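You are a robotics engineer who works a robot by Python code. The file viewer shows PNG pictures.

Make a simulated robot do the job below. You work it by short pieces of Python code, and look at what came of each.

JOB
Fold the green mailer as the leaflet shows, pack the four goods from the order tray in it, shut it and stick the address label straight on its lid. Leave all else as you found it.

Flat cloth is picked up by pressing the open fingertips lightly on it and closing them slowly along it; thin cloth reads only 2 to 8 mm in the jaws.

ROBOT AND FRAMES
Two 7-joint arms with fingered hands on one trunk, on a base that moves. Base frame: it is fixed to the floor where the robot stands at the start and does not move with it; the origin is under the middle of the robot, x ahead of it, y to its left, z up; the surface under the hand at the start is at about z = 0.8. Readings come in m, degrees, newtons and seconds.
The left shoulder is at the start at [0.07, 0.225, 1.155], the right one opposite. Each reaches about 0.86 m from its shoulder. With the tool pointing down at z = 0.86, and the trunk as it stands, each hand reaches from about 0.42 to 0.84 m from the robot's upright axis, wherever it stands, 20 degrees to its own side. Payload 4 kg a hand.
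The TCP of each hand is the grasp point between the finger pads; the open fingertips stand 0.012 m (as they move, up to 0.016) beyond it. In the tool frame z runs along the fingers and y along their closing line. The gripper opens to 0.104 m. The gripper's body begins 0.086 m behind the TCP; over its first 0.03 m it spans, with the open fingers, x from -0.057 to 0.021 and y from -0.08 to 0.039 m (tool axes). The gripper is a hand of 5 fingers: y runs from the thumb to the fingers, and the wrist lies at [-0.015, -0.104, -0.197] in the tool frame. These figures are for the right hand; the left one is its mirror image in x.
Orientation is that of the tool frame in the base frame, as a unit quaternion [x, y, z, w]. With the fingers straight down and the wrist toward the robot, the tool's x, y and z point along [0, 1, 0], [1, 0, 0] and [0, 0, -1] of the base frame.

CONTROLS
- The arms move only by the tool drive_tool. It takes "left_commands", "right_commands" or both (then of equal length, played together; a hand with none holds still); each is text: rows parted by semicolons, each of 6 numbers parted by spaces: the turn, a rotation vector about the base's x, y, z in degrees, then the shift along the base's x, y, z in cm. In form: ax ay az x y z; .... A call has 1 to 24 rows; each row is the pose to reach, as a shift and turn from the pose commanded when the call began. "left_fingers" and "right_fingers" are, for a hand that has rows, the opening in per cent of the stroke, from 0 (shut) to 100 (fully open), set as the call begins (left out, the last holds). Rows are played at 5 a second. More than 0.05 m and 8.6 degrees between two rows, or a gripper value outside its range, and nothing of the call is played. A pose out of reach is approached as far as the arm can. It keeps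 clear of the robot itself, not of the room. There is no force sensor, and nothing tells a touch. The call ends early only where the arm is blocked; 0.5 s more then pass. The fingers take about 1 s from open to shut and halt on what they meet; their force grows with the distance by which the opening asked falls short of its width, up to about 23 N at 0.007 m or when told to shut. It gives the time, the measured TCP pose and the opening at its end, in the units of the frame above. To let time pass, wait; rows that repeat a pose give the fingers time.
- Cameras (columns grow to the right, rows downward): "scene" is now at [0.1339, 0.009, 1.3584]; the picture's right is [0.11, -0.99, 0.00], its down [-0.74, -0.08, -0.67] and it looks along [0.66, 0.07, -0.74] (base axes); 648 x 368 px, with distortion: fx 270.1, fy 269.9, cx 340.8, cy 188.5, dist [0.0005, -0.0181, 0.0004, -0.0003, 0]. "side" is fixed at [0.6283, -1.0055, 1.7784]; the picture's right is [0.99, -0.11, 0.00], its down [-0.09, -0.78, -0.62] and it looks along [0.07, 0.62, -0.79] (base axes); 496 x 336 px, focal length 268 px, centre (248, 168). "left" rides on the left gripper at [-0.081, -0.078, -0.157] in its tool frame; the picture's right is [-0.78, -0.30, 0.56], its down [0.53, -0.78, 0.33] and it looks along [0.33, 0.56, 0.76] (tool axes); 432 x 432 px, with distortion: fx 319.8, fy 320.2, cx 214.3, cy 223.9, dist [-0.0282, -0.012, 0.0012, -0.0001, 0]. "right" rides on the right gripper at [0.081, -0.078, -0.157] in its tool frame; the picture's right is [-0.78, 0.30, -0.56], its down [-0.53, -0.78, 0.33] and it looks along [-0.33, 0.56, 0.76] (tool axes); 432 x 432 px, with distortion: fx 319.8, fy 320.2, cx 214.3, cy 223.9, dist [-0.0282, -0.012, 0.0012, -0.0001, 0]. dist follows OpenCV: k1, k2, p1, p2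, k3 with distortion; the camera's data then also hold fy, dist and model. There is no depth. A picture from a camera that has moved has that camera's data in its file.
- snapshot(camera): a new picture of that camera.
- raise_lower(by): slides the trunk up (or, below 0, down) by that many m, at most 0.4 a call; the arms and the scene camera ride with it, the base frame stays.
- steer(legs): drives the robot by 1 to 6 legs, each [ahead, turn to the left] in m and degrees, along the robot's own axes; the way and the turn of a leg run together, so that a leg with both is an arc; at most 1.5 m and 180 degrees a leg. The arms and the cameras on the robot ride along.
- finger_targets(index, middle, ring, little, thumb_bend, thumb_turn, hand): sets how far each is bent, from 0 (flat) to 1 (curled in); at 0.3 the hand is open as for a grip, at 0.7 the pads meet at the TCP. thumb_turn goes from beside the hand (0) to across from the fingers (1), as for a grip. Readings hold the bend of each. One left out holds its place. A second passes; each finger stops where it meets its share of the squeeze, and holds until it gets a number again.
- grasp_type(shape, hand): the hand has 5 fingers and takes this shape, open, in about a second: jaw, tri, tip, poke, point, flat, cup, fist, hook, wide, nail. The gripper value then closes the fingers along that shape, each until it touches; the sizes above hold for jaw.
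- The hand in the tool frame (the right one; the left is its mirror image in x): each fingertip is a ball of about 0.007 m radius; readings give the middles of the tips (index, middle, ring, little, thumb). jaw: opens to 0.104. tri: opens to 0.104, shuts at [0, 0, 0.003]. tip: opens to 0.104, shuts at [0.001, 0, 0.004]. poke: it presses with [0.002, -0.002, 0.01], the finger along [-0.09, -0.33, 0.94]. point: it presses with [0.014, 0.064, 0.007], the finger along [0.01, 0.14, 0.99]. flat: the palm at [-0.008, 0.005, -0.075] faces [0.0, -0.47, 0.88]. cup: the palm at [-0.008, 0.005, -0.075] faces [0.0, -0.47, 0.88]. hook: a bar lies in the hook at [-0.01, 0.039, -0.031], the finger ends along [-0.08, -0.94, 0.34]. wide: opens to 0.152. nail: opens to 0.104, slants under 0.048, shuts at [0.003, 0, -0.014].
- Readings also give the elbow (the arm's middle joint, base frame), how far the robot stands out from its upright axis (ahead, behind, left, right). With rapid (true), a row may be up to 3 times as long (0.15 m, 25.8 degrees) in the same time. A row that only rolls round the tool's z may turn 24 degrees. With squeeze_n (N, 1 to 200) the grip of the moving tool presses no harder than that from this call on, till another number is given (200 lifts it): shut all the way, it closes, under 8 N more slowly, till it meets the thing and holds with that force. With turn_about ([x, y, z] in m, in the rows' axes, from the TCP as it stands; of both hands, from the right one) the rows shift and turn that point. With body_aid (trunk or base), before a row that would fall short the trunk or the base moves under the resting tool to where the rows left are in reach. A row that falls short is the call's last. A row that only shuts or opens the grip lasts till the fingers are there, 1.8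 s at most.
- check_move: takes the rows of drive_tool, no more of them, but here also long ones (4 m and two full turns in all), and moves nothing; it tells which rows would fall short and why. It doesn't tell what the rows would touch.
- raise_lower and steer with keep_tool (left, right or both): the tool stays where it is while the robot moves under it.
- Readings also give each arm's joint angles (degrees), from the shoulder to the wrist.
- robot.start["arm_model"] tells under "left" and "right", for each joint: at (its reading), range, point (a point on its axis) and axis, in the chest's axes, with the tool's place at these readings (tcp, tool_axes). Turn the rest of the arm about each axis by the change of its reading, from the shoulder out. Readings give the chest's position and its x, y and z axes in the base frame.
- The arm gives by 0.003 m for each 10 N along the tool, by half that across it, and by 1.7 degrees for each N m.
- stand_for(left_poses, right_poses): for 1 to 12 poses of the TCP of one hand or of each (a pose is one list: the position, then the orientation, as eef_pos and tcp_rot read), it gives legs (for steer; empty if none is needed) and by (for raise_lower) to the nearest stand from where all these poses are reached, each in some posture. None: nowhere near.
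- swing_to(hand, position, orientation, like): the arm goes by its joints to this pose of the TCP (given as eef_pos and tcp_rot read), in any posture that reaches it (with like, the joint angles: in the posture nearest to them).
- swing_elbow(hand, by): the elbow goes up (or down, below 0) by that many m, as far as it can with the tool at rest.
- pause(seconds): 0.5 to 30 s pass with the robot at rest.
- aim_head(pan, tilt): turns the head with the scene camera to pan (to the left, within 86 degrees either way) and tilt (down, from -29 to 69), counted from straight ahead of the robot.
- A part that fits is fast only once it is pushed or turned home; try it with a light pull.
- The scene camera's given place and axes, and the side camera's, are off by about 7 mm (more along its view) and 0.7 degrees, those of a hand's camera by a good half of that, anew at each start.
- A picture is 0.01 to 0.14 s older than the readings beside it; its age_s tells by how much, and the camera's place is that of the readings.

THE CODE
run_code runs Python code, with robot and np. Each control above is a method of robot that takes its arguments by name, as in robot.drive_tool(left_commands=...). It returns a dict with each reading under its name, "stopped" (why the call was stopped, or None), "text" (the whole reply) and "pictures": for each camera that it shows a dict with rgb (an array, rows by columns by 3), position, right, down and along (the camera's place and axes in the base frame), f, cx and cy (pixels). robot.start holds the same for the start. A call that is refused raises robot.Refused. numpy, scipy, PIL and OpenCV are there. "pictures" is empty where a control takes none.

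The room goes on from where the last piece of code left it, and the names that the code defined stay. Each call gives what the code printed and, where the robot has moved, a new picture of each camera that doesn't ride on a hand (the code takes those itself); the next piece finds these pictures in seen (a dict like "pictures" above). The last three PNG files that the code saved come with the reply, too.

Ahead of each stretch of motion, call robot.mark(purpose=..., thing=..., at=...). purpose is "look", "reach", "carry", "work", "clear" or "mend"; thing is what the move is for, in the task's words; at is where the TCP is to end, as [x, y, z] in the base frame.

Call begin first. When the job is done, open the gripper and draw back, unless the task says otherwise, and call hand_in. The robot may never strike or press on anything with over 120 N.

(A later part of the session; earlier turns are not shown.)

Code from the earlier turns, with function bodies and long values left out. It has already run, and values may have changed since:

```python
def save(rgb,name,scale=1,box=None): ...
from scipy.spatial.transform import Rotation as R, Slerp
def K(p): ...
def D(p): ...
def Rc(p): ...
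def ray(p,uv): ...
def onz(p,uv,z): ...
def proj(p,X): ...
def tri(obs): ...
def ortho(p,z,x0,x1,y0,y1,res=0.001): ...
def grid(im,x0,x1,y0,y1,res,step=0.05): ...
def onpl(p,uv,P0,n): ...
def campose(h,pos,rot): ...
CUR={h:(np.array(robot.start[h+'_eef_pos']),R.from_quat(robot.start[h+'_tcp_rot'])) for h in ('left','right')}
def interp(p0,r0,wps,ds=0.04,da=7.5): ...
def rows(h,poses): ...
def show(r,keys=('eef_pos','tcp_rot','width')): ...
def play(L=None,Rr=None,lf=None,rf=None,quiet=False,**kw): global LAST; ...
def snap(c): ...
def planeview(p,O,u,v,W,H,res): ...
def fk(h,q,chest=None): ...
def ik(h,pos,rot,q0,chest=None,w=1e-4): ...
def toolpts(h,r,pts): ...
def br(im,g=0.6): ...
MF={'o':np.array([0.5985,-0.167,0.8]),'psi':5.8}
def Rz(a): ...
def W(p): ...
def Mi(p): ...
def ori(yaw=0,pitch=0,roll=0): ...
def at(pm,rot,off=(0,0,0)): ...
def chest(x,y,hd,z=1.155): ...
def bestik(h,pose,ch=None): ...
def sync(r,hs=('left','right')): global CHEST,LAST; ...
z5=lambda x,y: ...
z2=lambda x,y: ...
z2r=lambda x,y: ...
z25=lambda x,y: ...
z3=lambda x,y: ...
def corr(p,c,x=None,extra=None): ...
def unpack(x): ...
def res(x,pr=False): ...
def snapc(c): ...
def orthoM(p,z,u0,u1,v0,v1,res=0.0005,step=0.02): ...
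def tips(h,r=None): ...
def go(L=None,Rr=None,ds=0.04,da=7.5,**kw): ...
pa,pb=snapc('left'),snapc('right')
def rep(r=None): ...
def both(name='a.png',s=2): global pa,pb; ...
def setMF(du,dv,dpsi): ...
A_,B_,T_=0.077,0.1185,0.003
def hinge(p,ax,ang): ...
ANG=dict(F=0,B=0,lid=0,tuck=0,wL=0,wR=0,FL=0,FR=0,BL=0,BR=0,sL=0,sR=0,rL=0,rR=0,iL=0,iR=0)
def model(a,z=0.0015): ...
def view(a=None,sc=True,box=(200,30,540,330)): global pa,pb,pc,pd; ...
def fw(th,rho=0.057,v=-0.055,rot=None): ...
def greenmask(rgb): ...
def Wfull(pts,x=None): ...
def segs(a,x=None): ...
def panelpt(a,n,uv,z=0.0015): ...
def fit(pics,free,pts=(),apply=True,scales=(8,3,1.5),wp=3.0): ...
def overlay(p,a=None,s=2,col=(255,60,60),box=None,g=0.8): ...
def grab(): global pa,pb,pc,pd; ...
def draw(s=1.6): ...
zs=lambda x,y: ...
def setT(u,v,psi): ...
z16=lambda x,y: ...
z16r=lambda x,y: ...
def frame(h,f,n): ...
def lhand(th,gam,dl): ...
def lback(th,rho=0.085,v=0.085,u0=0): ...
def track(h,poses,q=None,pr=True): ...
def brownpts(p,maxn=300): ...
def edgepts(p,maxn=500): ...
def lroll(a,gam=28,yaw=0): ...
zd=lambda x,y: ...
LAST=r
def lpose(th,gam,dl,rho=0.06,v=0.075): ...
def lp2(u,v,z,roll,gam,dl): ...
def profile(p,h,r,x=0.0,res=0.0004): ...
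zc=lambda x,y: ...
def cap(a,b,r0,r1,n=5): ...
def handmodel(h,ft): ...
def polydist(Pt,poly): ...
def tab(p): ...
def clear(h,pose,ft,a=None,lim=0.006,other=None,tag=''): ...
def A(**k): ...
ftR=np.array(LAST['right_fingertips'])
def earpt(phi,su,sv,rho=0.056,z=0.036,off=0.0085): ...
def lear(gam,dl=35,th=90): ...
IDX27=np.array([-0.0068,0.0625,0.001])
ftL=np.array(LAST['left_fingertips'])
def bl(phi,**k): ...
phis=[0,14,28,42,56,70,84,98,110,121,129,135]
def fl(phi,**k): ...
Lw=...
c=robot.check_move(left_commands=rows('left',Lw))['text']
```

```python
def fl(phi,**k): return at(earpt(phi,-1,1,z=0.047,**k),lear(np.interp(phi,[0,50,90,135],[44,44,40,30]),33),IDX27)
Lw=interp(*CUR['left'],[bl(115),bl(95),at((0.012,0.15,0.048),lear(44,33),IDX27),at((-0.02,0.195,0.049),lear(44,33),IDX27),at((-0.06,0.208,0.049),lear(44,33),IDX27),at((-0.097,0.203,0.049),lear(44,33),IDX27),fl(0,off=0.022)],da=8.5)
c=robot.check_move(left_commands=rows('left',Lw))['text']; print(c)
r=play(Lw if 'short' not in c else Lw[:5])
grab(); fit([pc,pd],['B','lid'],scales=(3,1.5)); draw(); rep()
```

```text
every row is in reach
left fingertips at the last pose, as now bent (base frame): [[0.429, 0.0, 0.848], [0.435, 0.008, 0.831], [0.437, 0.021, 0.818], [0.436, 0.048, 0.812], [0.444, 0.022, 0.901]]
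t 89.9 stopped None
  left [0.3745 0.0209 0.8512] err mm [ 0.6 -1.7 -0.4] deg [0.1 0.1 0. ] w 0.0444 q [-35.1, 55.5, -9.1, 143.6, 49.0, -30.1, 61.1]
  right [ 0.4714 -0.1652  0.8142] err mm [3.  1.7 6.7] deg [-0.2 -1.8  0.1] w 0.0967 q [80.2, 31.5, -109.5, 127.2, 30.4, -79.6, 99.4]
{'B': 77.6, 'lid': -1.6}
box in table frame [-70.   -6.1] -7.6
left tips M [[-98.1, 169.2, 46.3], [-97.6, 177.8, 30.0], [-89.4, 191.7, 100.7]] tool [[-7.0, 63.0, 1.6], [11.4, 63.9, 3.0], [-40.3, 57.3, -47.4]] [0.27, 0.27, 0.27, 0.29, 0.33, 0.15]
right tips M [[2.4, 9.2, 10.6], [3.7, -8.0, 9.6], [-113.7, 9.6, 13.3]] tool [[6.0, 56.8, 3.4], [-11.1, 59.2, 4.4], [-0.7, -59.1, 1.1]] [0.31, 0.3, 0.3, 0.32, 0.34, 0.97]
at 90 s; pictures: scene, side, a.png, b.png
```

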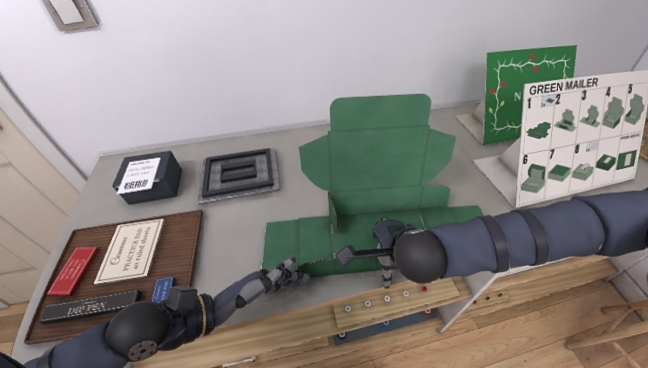

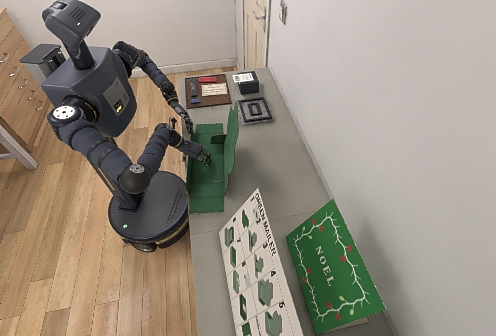

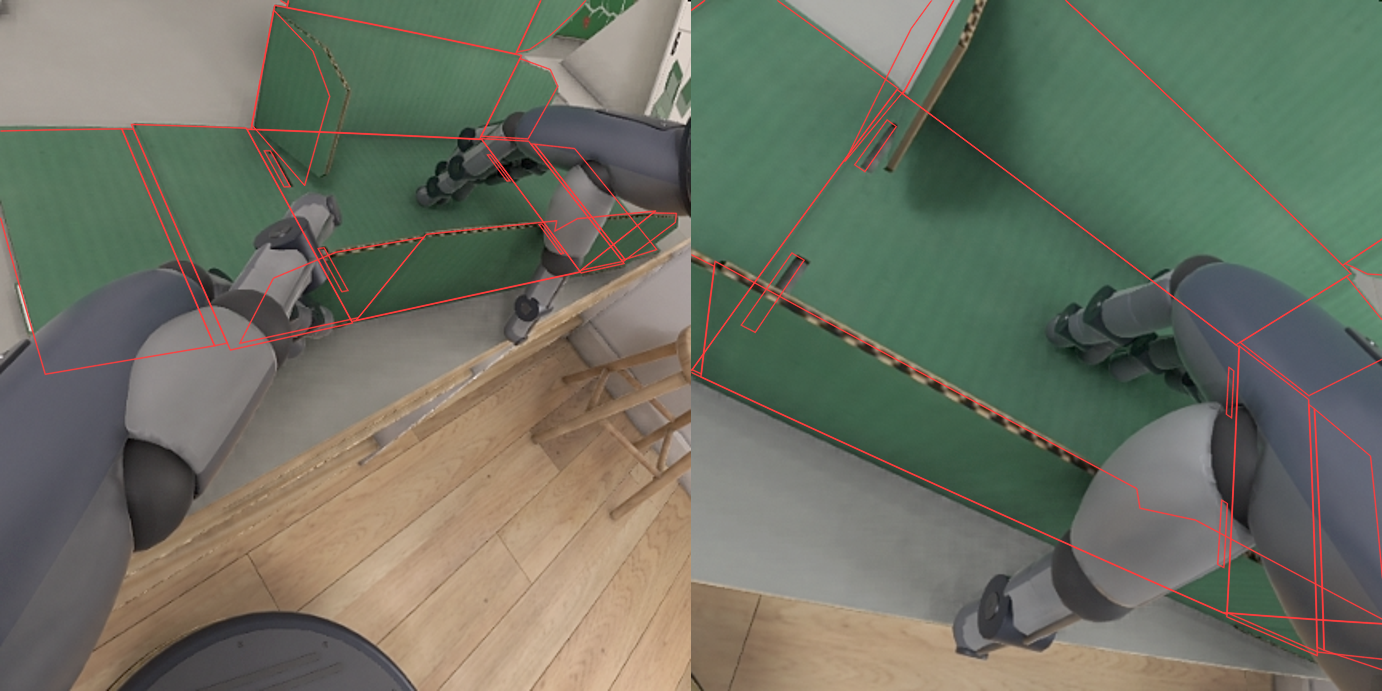

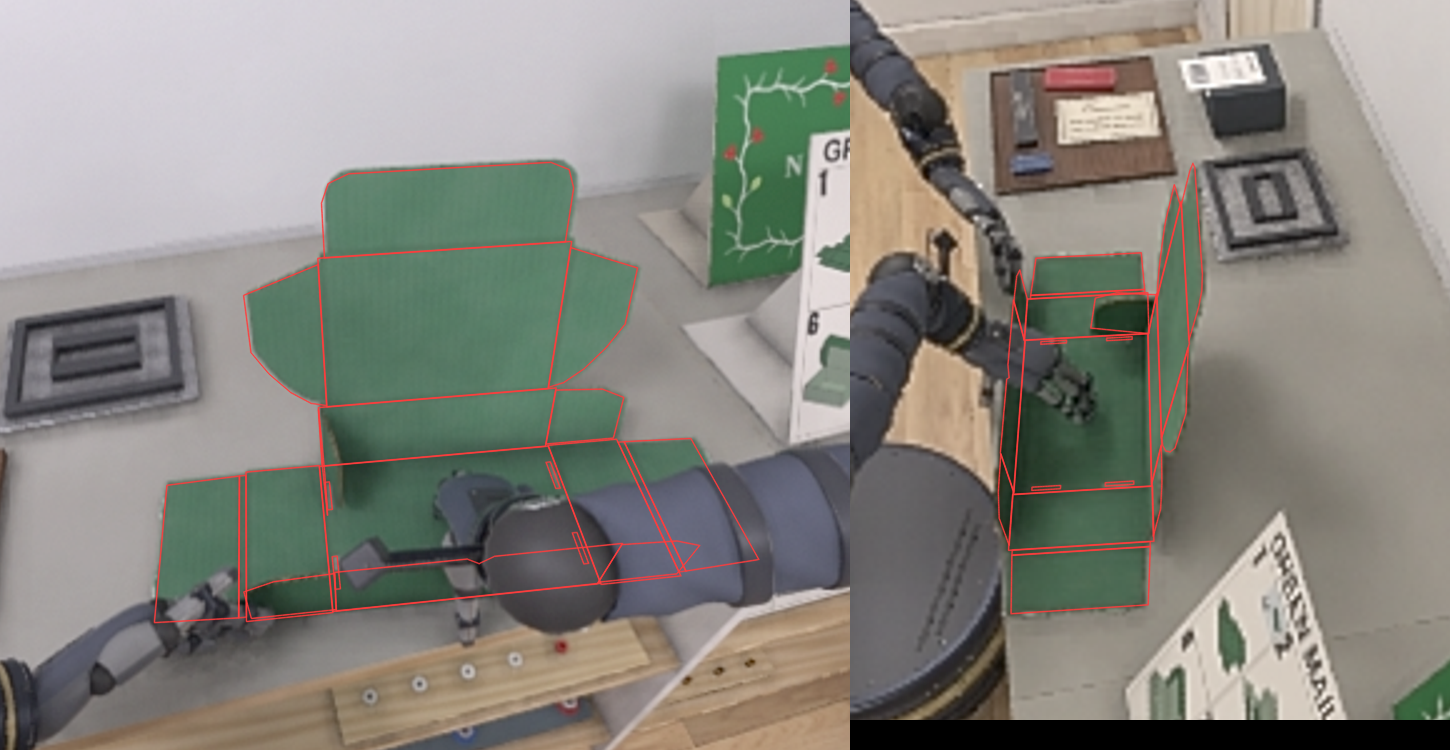

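```python
fit([],['BL'],[(pb,'BL',(.08,.1875),z16r(889,170)),(pa,'BL',(.08,.1875),z16(326,176)),(pa,'BL',(.132,.1875),z16(348,90))],scales=(2,))
old=pa['rgb'].copy(); oldb=pb['rgb'].copy()
grab(); fit([pa,pb,pc,pd],['B','lid','F'],scales=(3,1.5))
save(np.hstack([np.clip(np.abs(old.astype(int)-pa['rgb'])*4,0,255),np.clip(np.abs(oldb.astype(int)-pb['rgb'])*4,0,255)]),'c.png',1.2)
print(robot.snapshot(camera='left')['text'])
```

```text
{'BL': 101.4}
  resid BL (0.08, 0.1875) [-3.8  8.4]
  resid BL (0.08, 0.1875) [-1.6  4.7]
  resid BL (0.132, 0.1875) [1.3 4.5]
box in table frame [-70.   -6.1] -7.6
{'B': 78.4, 'lid': -2.5, 'F': 88.6}
box in table frame [-70.   -6.1] -7.6
taken
at 94 s; pictures: c.png
```

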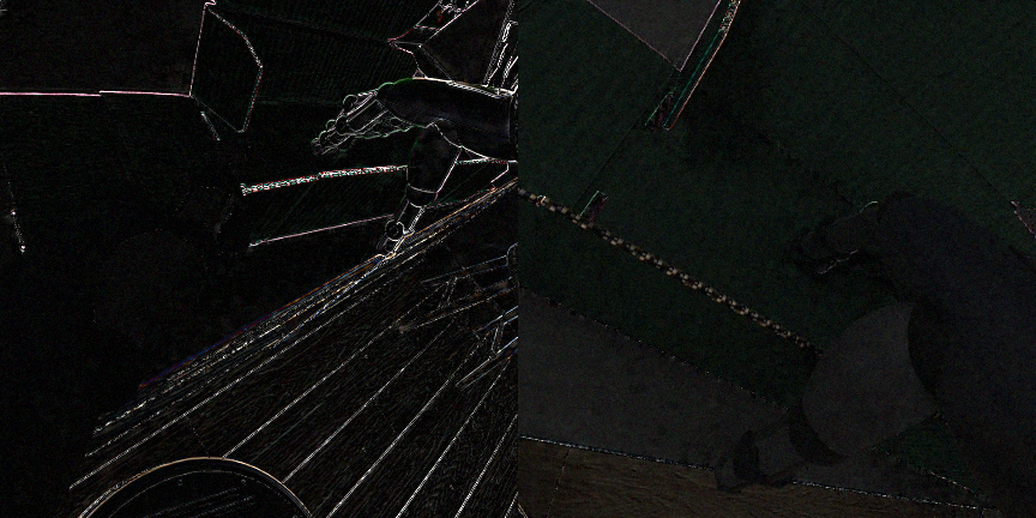

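```python
seq=[(0,.054),(15,.054),(30,.053),(45,.052),(60,.051),(75,.050),(90,.050),(102,.052),(113,.056),(122,.060)]
Lw=[fl(p,rho=q) for p,q in seq]+[fl(104,rho=0.058),fl(84,rho=0.056),at((-0.02,0.16,0.06),lear(38,33),IDX27)]
Lw=interp(*CUR['left'],Lw,da=8.5)
for i in (6,8,9): clear('left',Lw[i],ftL,A(FL=seq[i][0]),other=(CUR['right'],ftR),tag=str(i),lim=0.003)
c=robot.check_move(left_commands=rows('left',Lw))['text']; print(c)
robot.mark(purpose='work',thing='green mailer front-left ear',at=list(Lw[9][0]))
if 'short' not in c: r=play(Lw)
ANG.update(FL=85)
grab(); draw(); rep()
```

```text
6 FL/idxT 0; sL/litT 2
8 FL/idxT 0; sL/litT 2
9 FL/idxT 0; sL/litT 1
every row is in reach
left fingertips at the last pose, as now bent (base frame): [[0.513, -0.014, 0.86], [0.514, -0.006, 0.844], [0.516, 0.007, 0.83], [0.517, 0.033, 0.825], [0.527, 0.007, 0.913]]
t 99.4 stopped None
  left [0.4562 0.0144 0.869 ] err mm [1.2 1.  1.1] deg [ 0.1 -0.3  0.1] w 0.0448 q [-6.5, 58.9, -18.7, 131.4, 73.6, -38.4, 53.0]
  right [ 0.4716 -0.165   0.8139] err mm [3.2 1.9 6.4] deg [-0.2 -1.8  0.1] w 0.0964 q [80.2, 31.5, -109.5, 127.1, 30.4, -79.5, 99.3]
left tips M [[-22.6, 160.6, 59.9], [-18.1, 169.1, 44.8], [-5.2, 181.9, 115.0]] tool [[-5.9, 59.4, 3.6], [11.4, 63.9, 3.0], [-40.3, 57.3, -47.4]] [0.29, 0.27, 0.27, 0.29, 0.33, 0.15]
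right tips M [[2.6, 9.4, 10.3], [3.5, -8.3, 10.5], [-113.5, 9.8, 13.0]] tool [[6.0, 56.8, 3.4], [-11.6, 58.8, 3.2], [-0.7, -59.1, 1.1]] [0.31, 0.3, 0.3, 0.32, 0.34, 0.97]
at 100 s; pictures: scene, side, a.png, b.png
```

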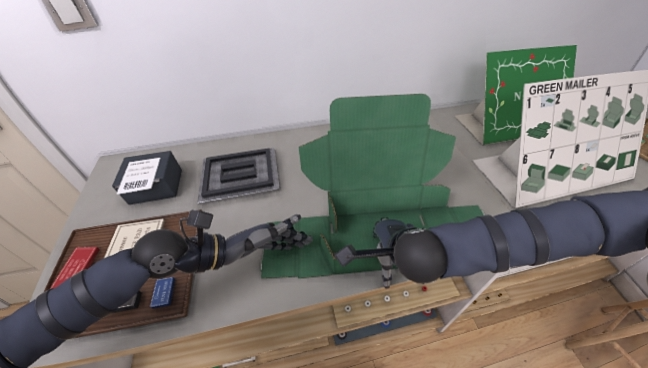

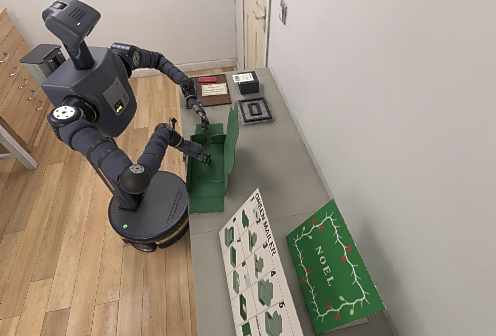

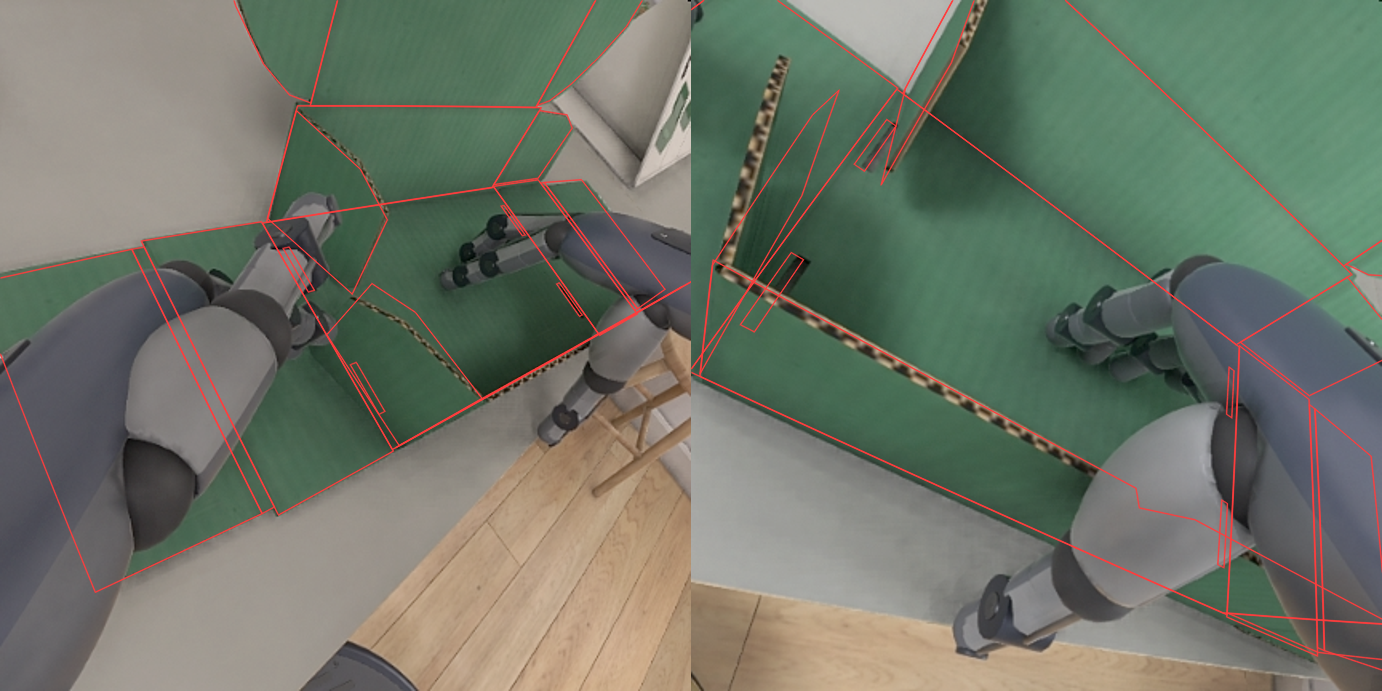

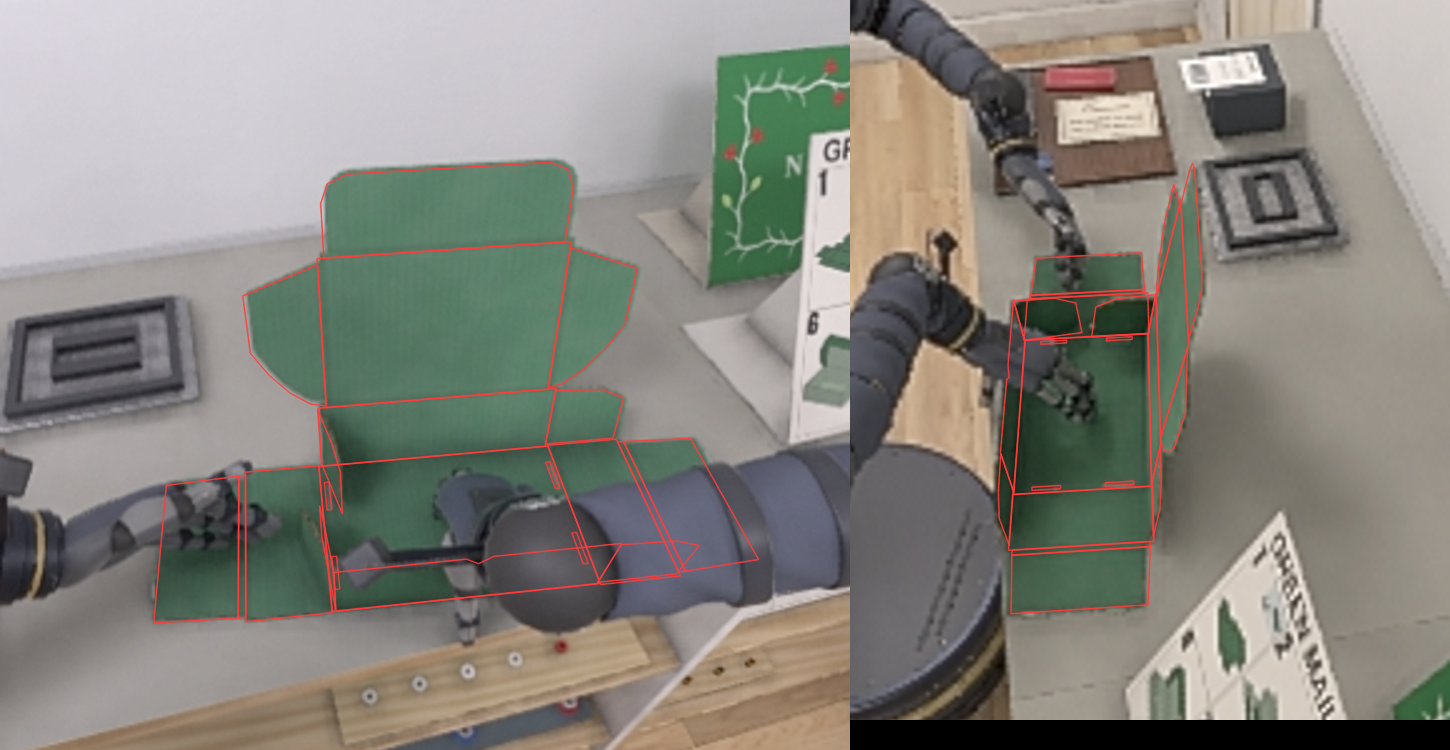

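```python
seq=[(72,.052),(88,.051),(102,.052),(114,.055),(123,.058),(128,.060),(128,.060),(128,.060)]
Lw=[fl(p,rho=q) for p,q in seq]+[fl(108,rho=0.058),fl(88,rho=0.056),at((-0.02,0.16,0.06),lear(38,33),IDX27)]
Lw=interp(*CUR['left'],Lw,da=8.5)
r=play(Lw)
ANG.update(FL=86)
grab(); fit([pa,pb],['FL','F'],scales=(3,1.5)); draw(); rep()
```

```text
t 104.3 stopped None
  left [0.4554 0.015  0.868 ] err mm [0.4 1.6 0.1] deg [ 0.1 -0.3  0.1] w 0.0461 q [-6.3, 60.0, -19.6, 131.5, 73.7, -37.2, 53.3]
  right [ 0.4714 -0.1651  0.8142] err mm [3.  1.8 6.7] deg [-0.3 -1.8 -0. ] w 0.0969 q [80.2, 31.5, -109.5, 127.1, 30.4, -79.6, 99.4]
{'FL': 80.5, 'F': 87.5}
box in table frame [-70.   -6.1] -7.6
left tips M [[-25.5, 162.1, 59.6], [-18.9, 169.7, 43.8], [-6.0, 182.5, 114.0]] tool [[-6.0, 57.0, 3.3], [11.4, 63.9, 3.0], [-40.3, 57.3, -47.4]] [0.31, 0.27, 0.27, 0.29, 0.33, 0.15]
right tips M [[2.4, 9.2, 10.6], [4.1, -8.3, 10.2], [-113.7, 9.8, 13.3]] tool [[6.0, 56.8, 3.4], [-11.4, 59.6, 3.9], [-0.7, -59.1, 1.1]] [0.31, 0.3, 0.3, 0.32, 0.34, 0.97]
at 105 s; pictures: scene, side, a.png, b.png
```

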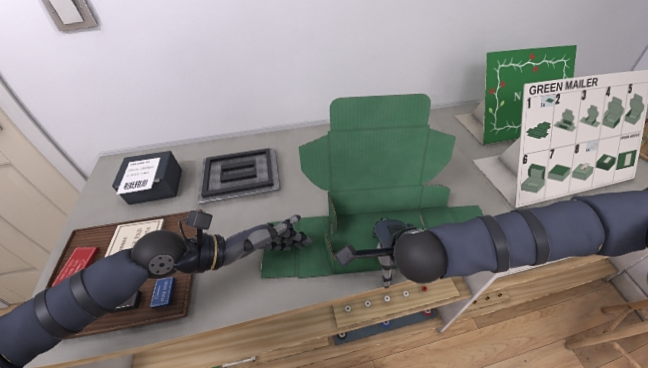

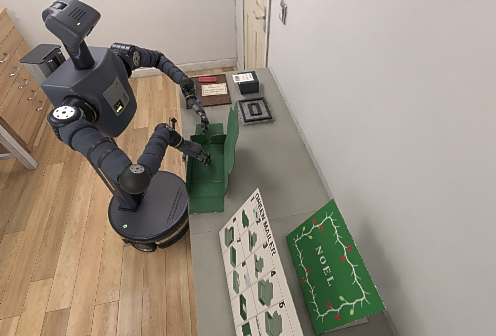

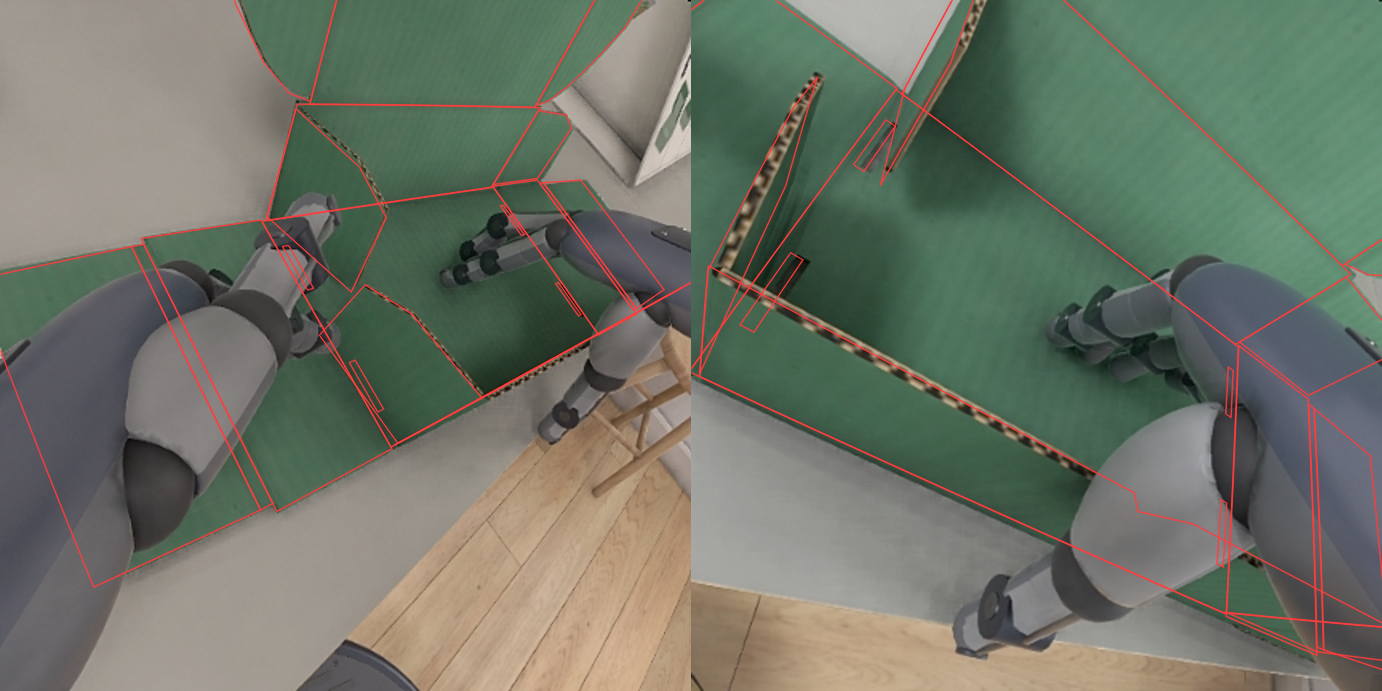

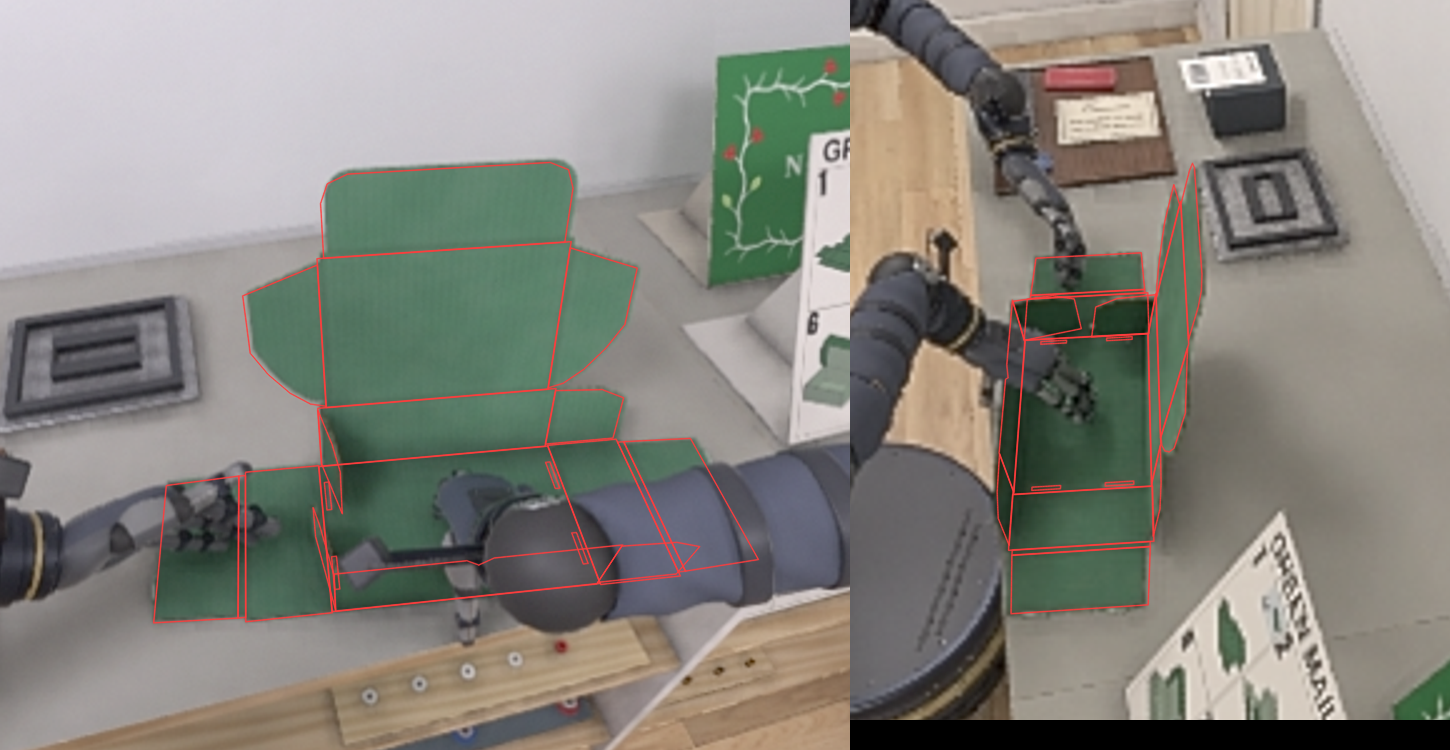

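```python
JAWR=np.array([[0.006,0.058,0.003],[-0.011,0.059,0.004],[-0.028,0.06,0],[-0.043,0.057,-0.019],[0,-0.059,0.002]]); MX=np.array([-1,1,1]); JAWL=JAWR*MX
FT27R=np.array([[0.0068,0.0625,0.001],[-0.0114,0.0639,0.003],[-0.0285,0.0644,-0.001],[-0.0477,0.058,-0.02],[0.040,0.057,-0.047]])
def mir(rot):
    M=(Rz(-MF['psi'])*rot).as_matrix(); return Rz(MF['psi'])*R.from_matrix(np.diag([1,-1,1.])@M@np.diag([-1,1,1.]))
def rear(gam,dl=33): return mir(lear(gam,dl))
def earpt2(name,phi,rho,z,off=0.0085):
    su=1 if name[0]=='B' else -1; sv=1 if name[1]=='L' else -1
    return panelpt(A(**{name:phi}),name,(su*(A_+z-0.0015),sv*(0.1155+rho)),0.0015-off)
IDR=FT27R[0]
def brp(phi,rho=0.054,off=0.0085): return at(earpt2('BR',phi,rho,0.046,off),rear(np.interp(phi,[0,40,90,135],[30,34,42,46])),IDR)
def frp(phi,rho=0.054,off=0.0085): return at(earpt2('FR',phi,rho,0.047,off),rear(np.interp(phi,[0,50,90,135],[46,46,40,30])),IDR)
LH=at((-0.066,0.028,0.0075),ori(0,-2)); LH1=at((-0.066,0.028,0.10),ori(0,-2))
rh=CUR['right'][1]; p0=Mi(CUR['right'][0])
Rw=interp(*CUR['right'],[(W((p0[0],p0[1],0.03)),rh,2),(W((p0[0]-0.005,p0[1]-0.01,0.10)),rh,2),at((0.0,-0.23,0.105),rear(35),IDR)],da=8.5)
Lw=interp(*CUR['left'],[at((-0.025,0.17,0.11),lear(40,35),IDX27)+(3,),(LH1[0]+W((0,0.02,0.01))-W((0,0,0)),LH1[1])],da=8.5)
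n=max(len(Rw),len(Lw)); print(len(Rw),len(Lw))
for i in range(0,n,1):
    a,b_=Lw[min(i,len(Lw)-1)],Rw[min(i,len(Rw)-1)]
    clear('left',a,JAWL,other=(b_,JAWR),tag='L%d'%i); clear('right',b_,JAWR,tag='   R%d'%i)
for phi in (0,30,60,90,112,130):
    clear('right',brp(phi),FT27R,A(BR=phi),other=(LH,JAWL),tag='BR%d'%phi,lim=0.003); clear('right',frp(phi),FT27R,A(BR=88,FR=phi),other=(LH,JAWL),tag='FR%d'%phi,lim=0.003)
clear('left',LH,JAWL,tag='hold')
print(robot.check_move(left_commands=rows('left',Lw+[Lw[-1]]*(n-len(Lw))),right_commands=rows('right',Rw+[Rw[-1]]*(n-len(Rw))))['text'])
```

```text
12 10
L0 
   R0 base/idxT 4; base/midT 3; F/thenar 5; table/midT 6
L1 
   R1 
L2 
   R2 
L3 
   R3 
L4 
   R4 
L5 
   R5 
L6 
   R6 
L7 
   R7 
L8 
   R8 
L9 
   R9 
L10 
   R10 
L11 
   R11 
BR0 BR/idx 1; BR/idxT 0; table/litT 2
FR0 FR/idx -3; FR/idxT 0; FR/mid -4; FR/midT -0; FR/ringT -1
BR30 BR/idxT 0
FR30 FR/idx 3; FR/idxT -0
BR60 BR/idxT 0
FR60 FR/idxT -0
BR90 BR/idxT -0
FR90 FR/idxT -0
BR112 BR/idxT 0
FR112 FR/idxT -0
BR130 BR/idxT -0
FR130 FR/idxT 0
hold base/idx 2; base/idxT -8; base/mid 2; base/midT -8; base/ring 5; base/ringT -5; table/idx 5; table/idxT -5; table/mid 5; table/midT -6; table/ringT -2; table/thT 2
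every row is in reach
left fingertips at the last pose, as now bent (base frame): [[0.526, -0.133, 0.907], [0.527, -0.115, 0.905], [0.528, -0.097, 0.909], [0.522, -0.078, 0.927], [0.52, -0.166, 0.955]]
right fingertips at the last pose, as now bent (base frame): [[0.512, -0.403, 0.904], [0.513, -0.411, 0.889], [0.514, -0.422, 0.876], [0.519, -0.446, 0.874], [0.406, -0.447, 0.928]]
at 107 s; pictures: scene, side
```

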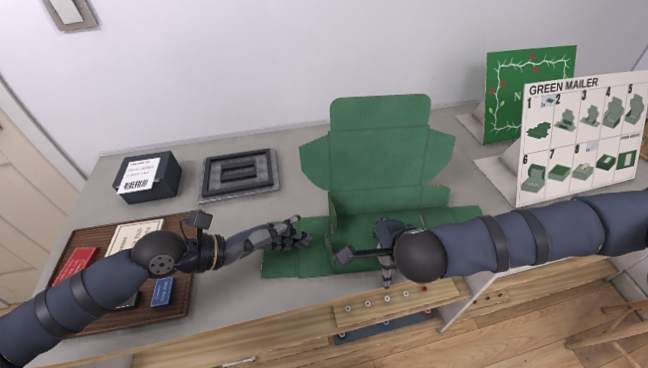

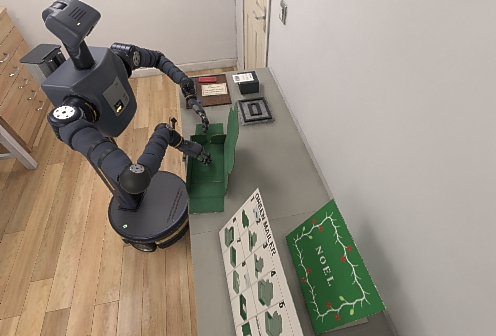

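```python
robot.mark(purpose='reach',thing='green mailer back-right ear',at=list(brp(0,off=0.02)[0]))
r=robot.grasp_type(shape='jaw',hand='left'); LAST=r
Lw=[Lw[0]]+Lw[1:]
Lw=interp(*CUR['left'],[at((-0.025,0.17,0.11),lear(40,35),IDX27)+(3,),(LH1[0]+W((0,0.02,0.01))-W((0,0,0)),LH1[1],9)],da=8.5)
r=play(Lw,Rw,lf=100)
r=robot.finger_targets(index=0.27,middle=0.27,ring=0.27,little=0.27,thumb_bend=0.33,thumb_turn=0.13,hand='right'); LAST=r
grab(); fit([pa,pb,pc,pd],['u','v','psi','B','F'],scales=(3,1.5)); draw(); rep()
```

```text
t 111.2 stopped None
  left [ 0.4628 -0.1258  0.909 ] err mm [ 1.3 -2.3 -1. ] deg [-0.2 -0.1 -0. ] w 0.0953 q [74.1, 11.8, -84.5, 122.3, 44.6, -115.6, 110.3]
  right [ 0.4609 -0.4285  0.9149] err mm [-0.1  0.3  0.4] deg [-0.2 -0.2  0.2] w 0.0971 q [73.8, 67.2, -89.3, 74.1, 147.8, -74.8, -16.4]
{'u': -2.4, 'v': -0.7, 'psi': -0.3, 'B': 77.3, 'F': 88.6}
box in table frame [-72.5  -6.5] -7.9
left tips M [[-4.5, 40.6, 105.0], [-2.1, 57.4, 103.2], [-122.4, 46.3, 110.1]] tool [[-5.7, 58.0, 2.0], [11.1, 60.5, 3.7], [0.4, -60.0, 0.8]] [0.32, 0.3, 0.3, 0.32, 0.34, 0.97]
right tips M [[2.1, -228.0, 105.3], [2.1, -234.9, 88.6], [-103.1, -256.5, 165.5]] tool [[6.2, 62.4, 1.1], [-11.5, 63.7, 4.2], [41.8, -56.8, -4.1]] [0.27, 0.27, 0.27, 0.3, 0.32, 0.7]
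at 113 s; pictures: scene, side, a.png, b.png
```

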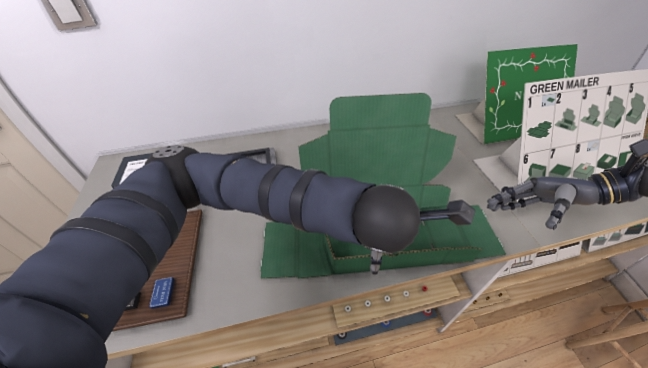

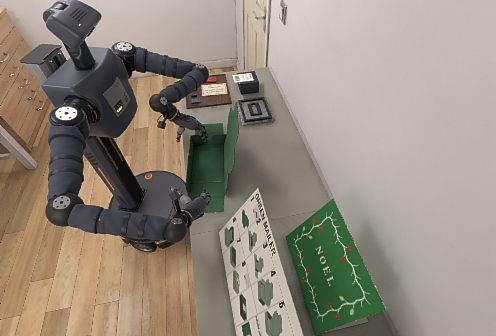

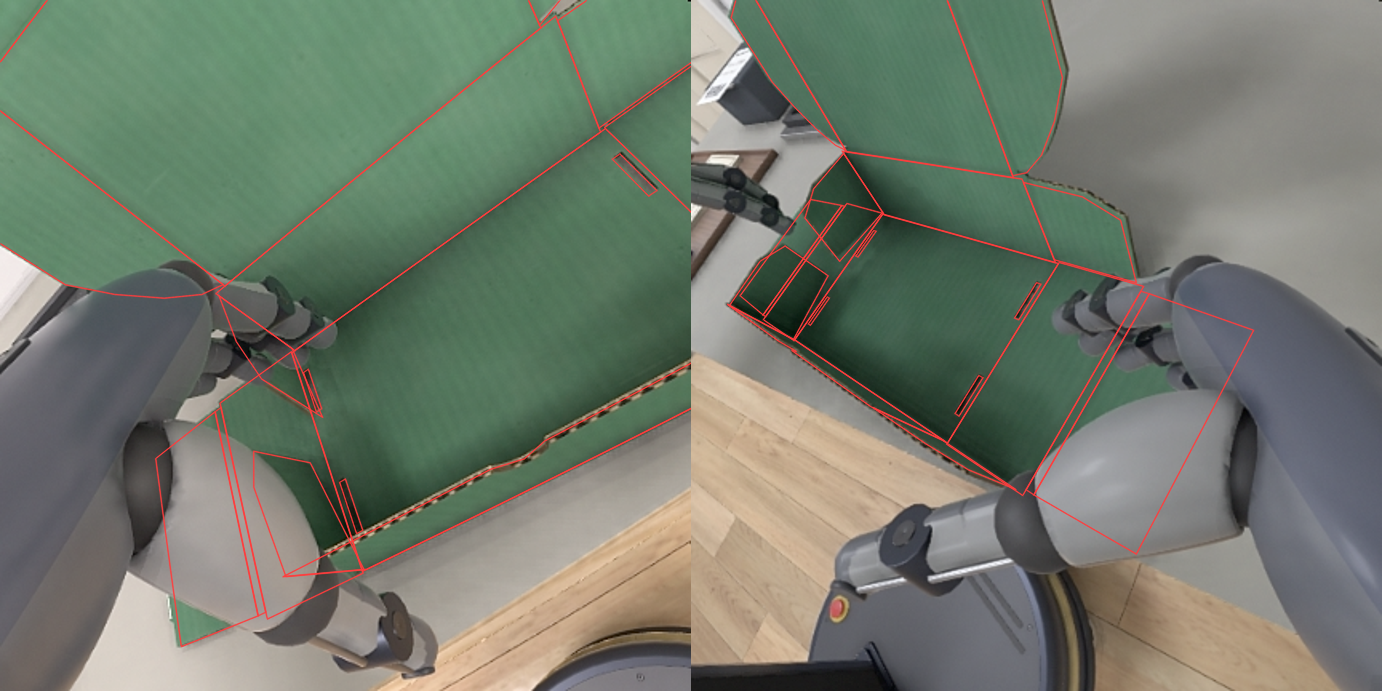

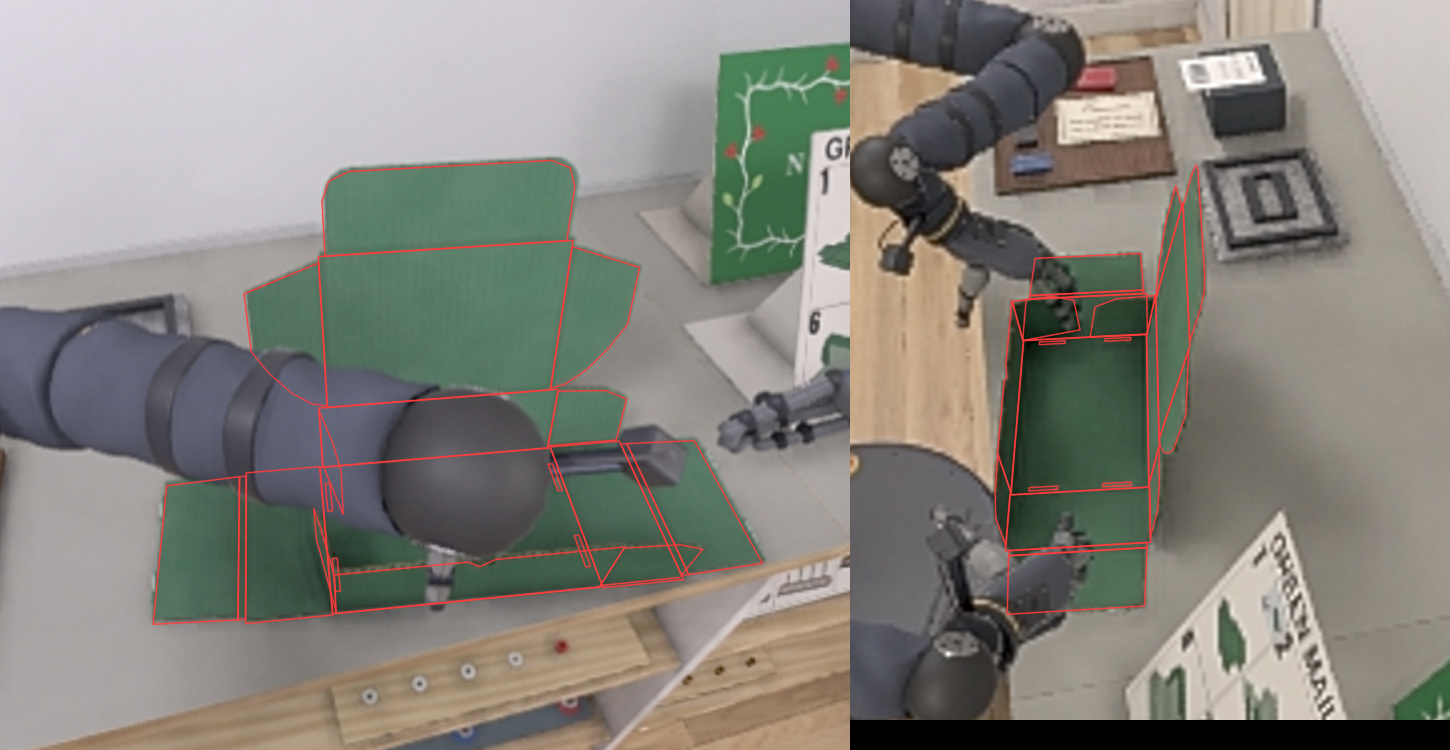

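```python
LH=at((-0.065,0.028,0.0078),ori(-6,-2))
Lw=interp(*CUR['left'],[at((-0.065,0.03,0.04),ori(-6,-2))+(3,),LH+(3,)])
Rw=interp(*CUR['right'],[at((0.05,-0.215,0.065),rear(32),IDR)+(6,)])
r=play(Lw,Rw); rep(); print(r['right_fingertips'],r['right_elbow'],r['left_elbow'])
ftR=np.array(r['right_fingertips'])
for phi in (0,30,60,90,112,130):
    clear('right',brp(phi),ftR,A(BR=phi),other=(LH,JAWL),tag='BR%d'%phi,lim=0.004); clear('right',frp(phi),ftR,A(BR=88,FR=phi),other=(LH,JAWL),tag='FR%d'%phi,lim=0.004)
grab(); draw()
```

```text
t 117.8 stopped None
  left [ 0.4606 -0.1456  0.8139] err mm [ 1.1 -1.7  6.1] deg [-0.3 -1.8  0.2] w 0.094 q [72.8, 10.3, -101.9, 115.4, 34.6, -99.5, 113.0]
  right [ 0.5094 -0.417   0.8754] err mm [ 0.2  1.6 -0.7] deg [-0.1 -0.3  0.1] w 0.1353 q [69.1, 53.5, -85.4, 57.3, 144.9, -79.4, -19.0]
left tips M [[-6.7, 14.8, 11.7], [-3.6, 31.5, 9.5], [-123.5, 32.8, 13.3]] tool [[-5.7, 58.0, 2.0], [11.3, 59.4, 4.2], [0.4, -60.0, 0.8]] [0.32, 0.3, 0.3, 0.32, 0.34, 0.97]
right tips M [[50.0, -213.6, 64.0], [49.8, -220.5, 47.3], [-4.6, -244.6, 199.6]] tool [[6.2, 62.4, 1.1], [-11.5, 63.7, 4.2], [103.1, -33.0, -60.9]] [0.27, 0.27, 0.27, 0.27, 0.33, 0.13]
[[0.0062, 0.0624, 0.0011], [-0.0115, 0.0637, 0.0042], [-0.0274, 0.0645, -0.0013], [-0.0439, 0.058, -0.019], [0.1031, -0.033, -0.0609]] [0.2199, -0.5374, 1.074] [0.5104, 0.1564, 1.0508]
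BR0 BR/idx 1; BR/idxT -0; BR/midT 3
FR0 FR/idx -2; FR/idxT 0; FR/mid -4; FR/midT 0; FR/ring 3; FR/ringT -2
BR30 BR/idxT 0
FR30 FR/idx 3; FR/idxT 0; FR/midT 4
BR60 BR/idxT 0
FR60 FR/idxT 0
BR90 BR/idxT 0
FR90 FR/idxT 0
BR112 BR/idxT 0
FR112 FR/idxT 0
BR130 BR/idxT 0; BR/midT 3
FR130 FR/idxT 0
at 118 s; pictures: scene, side, a.png, b.png
```

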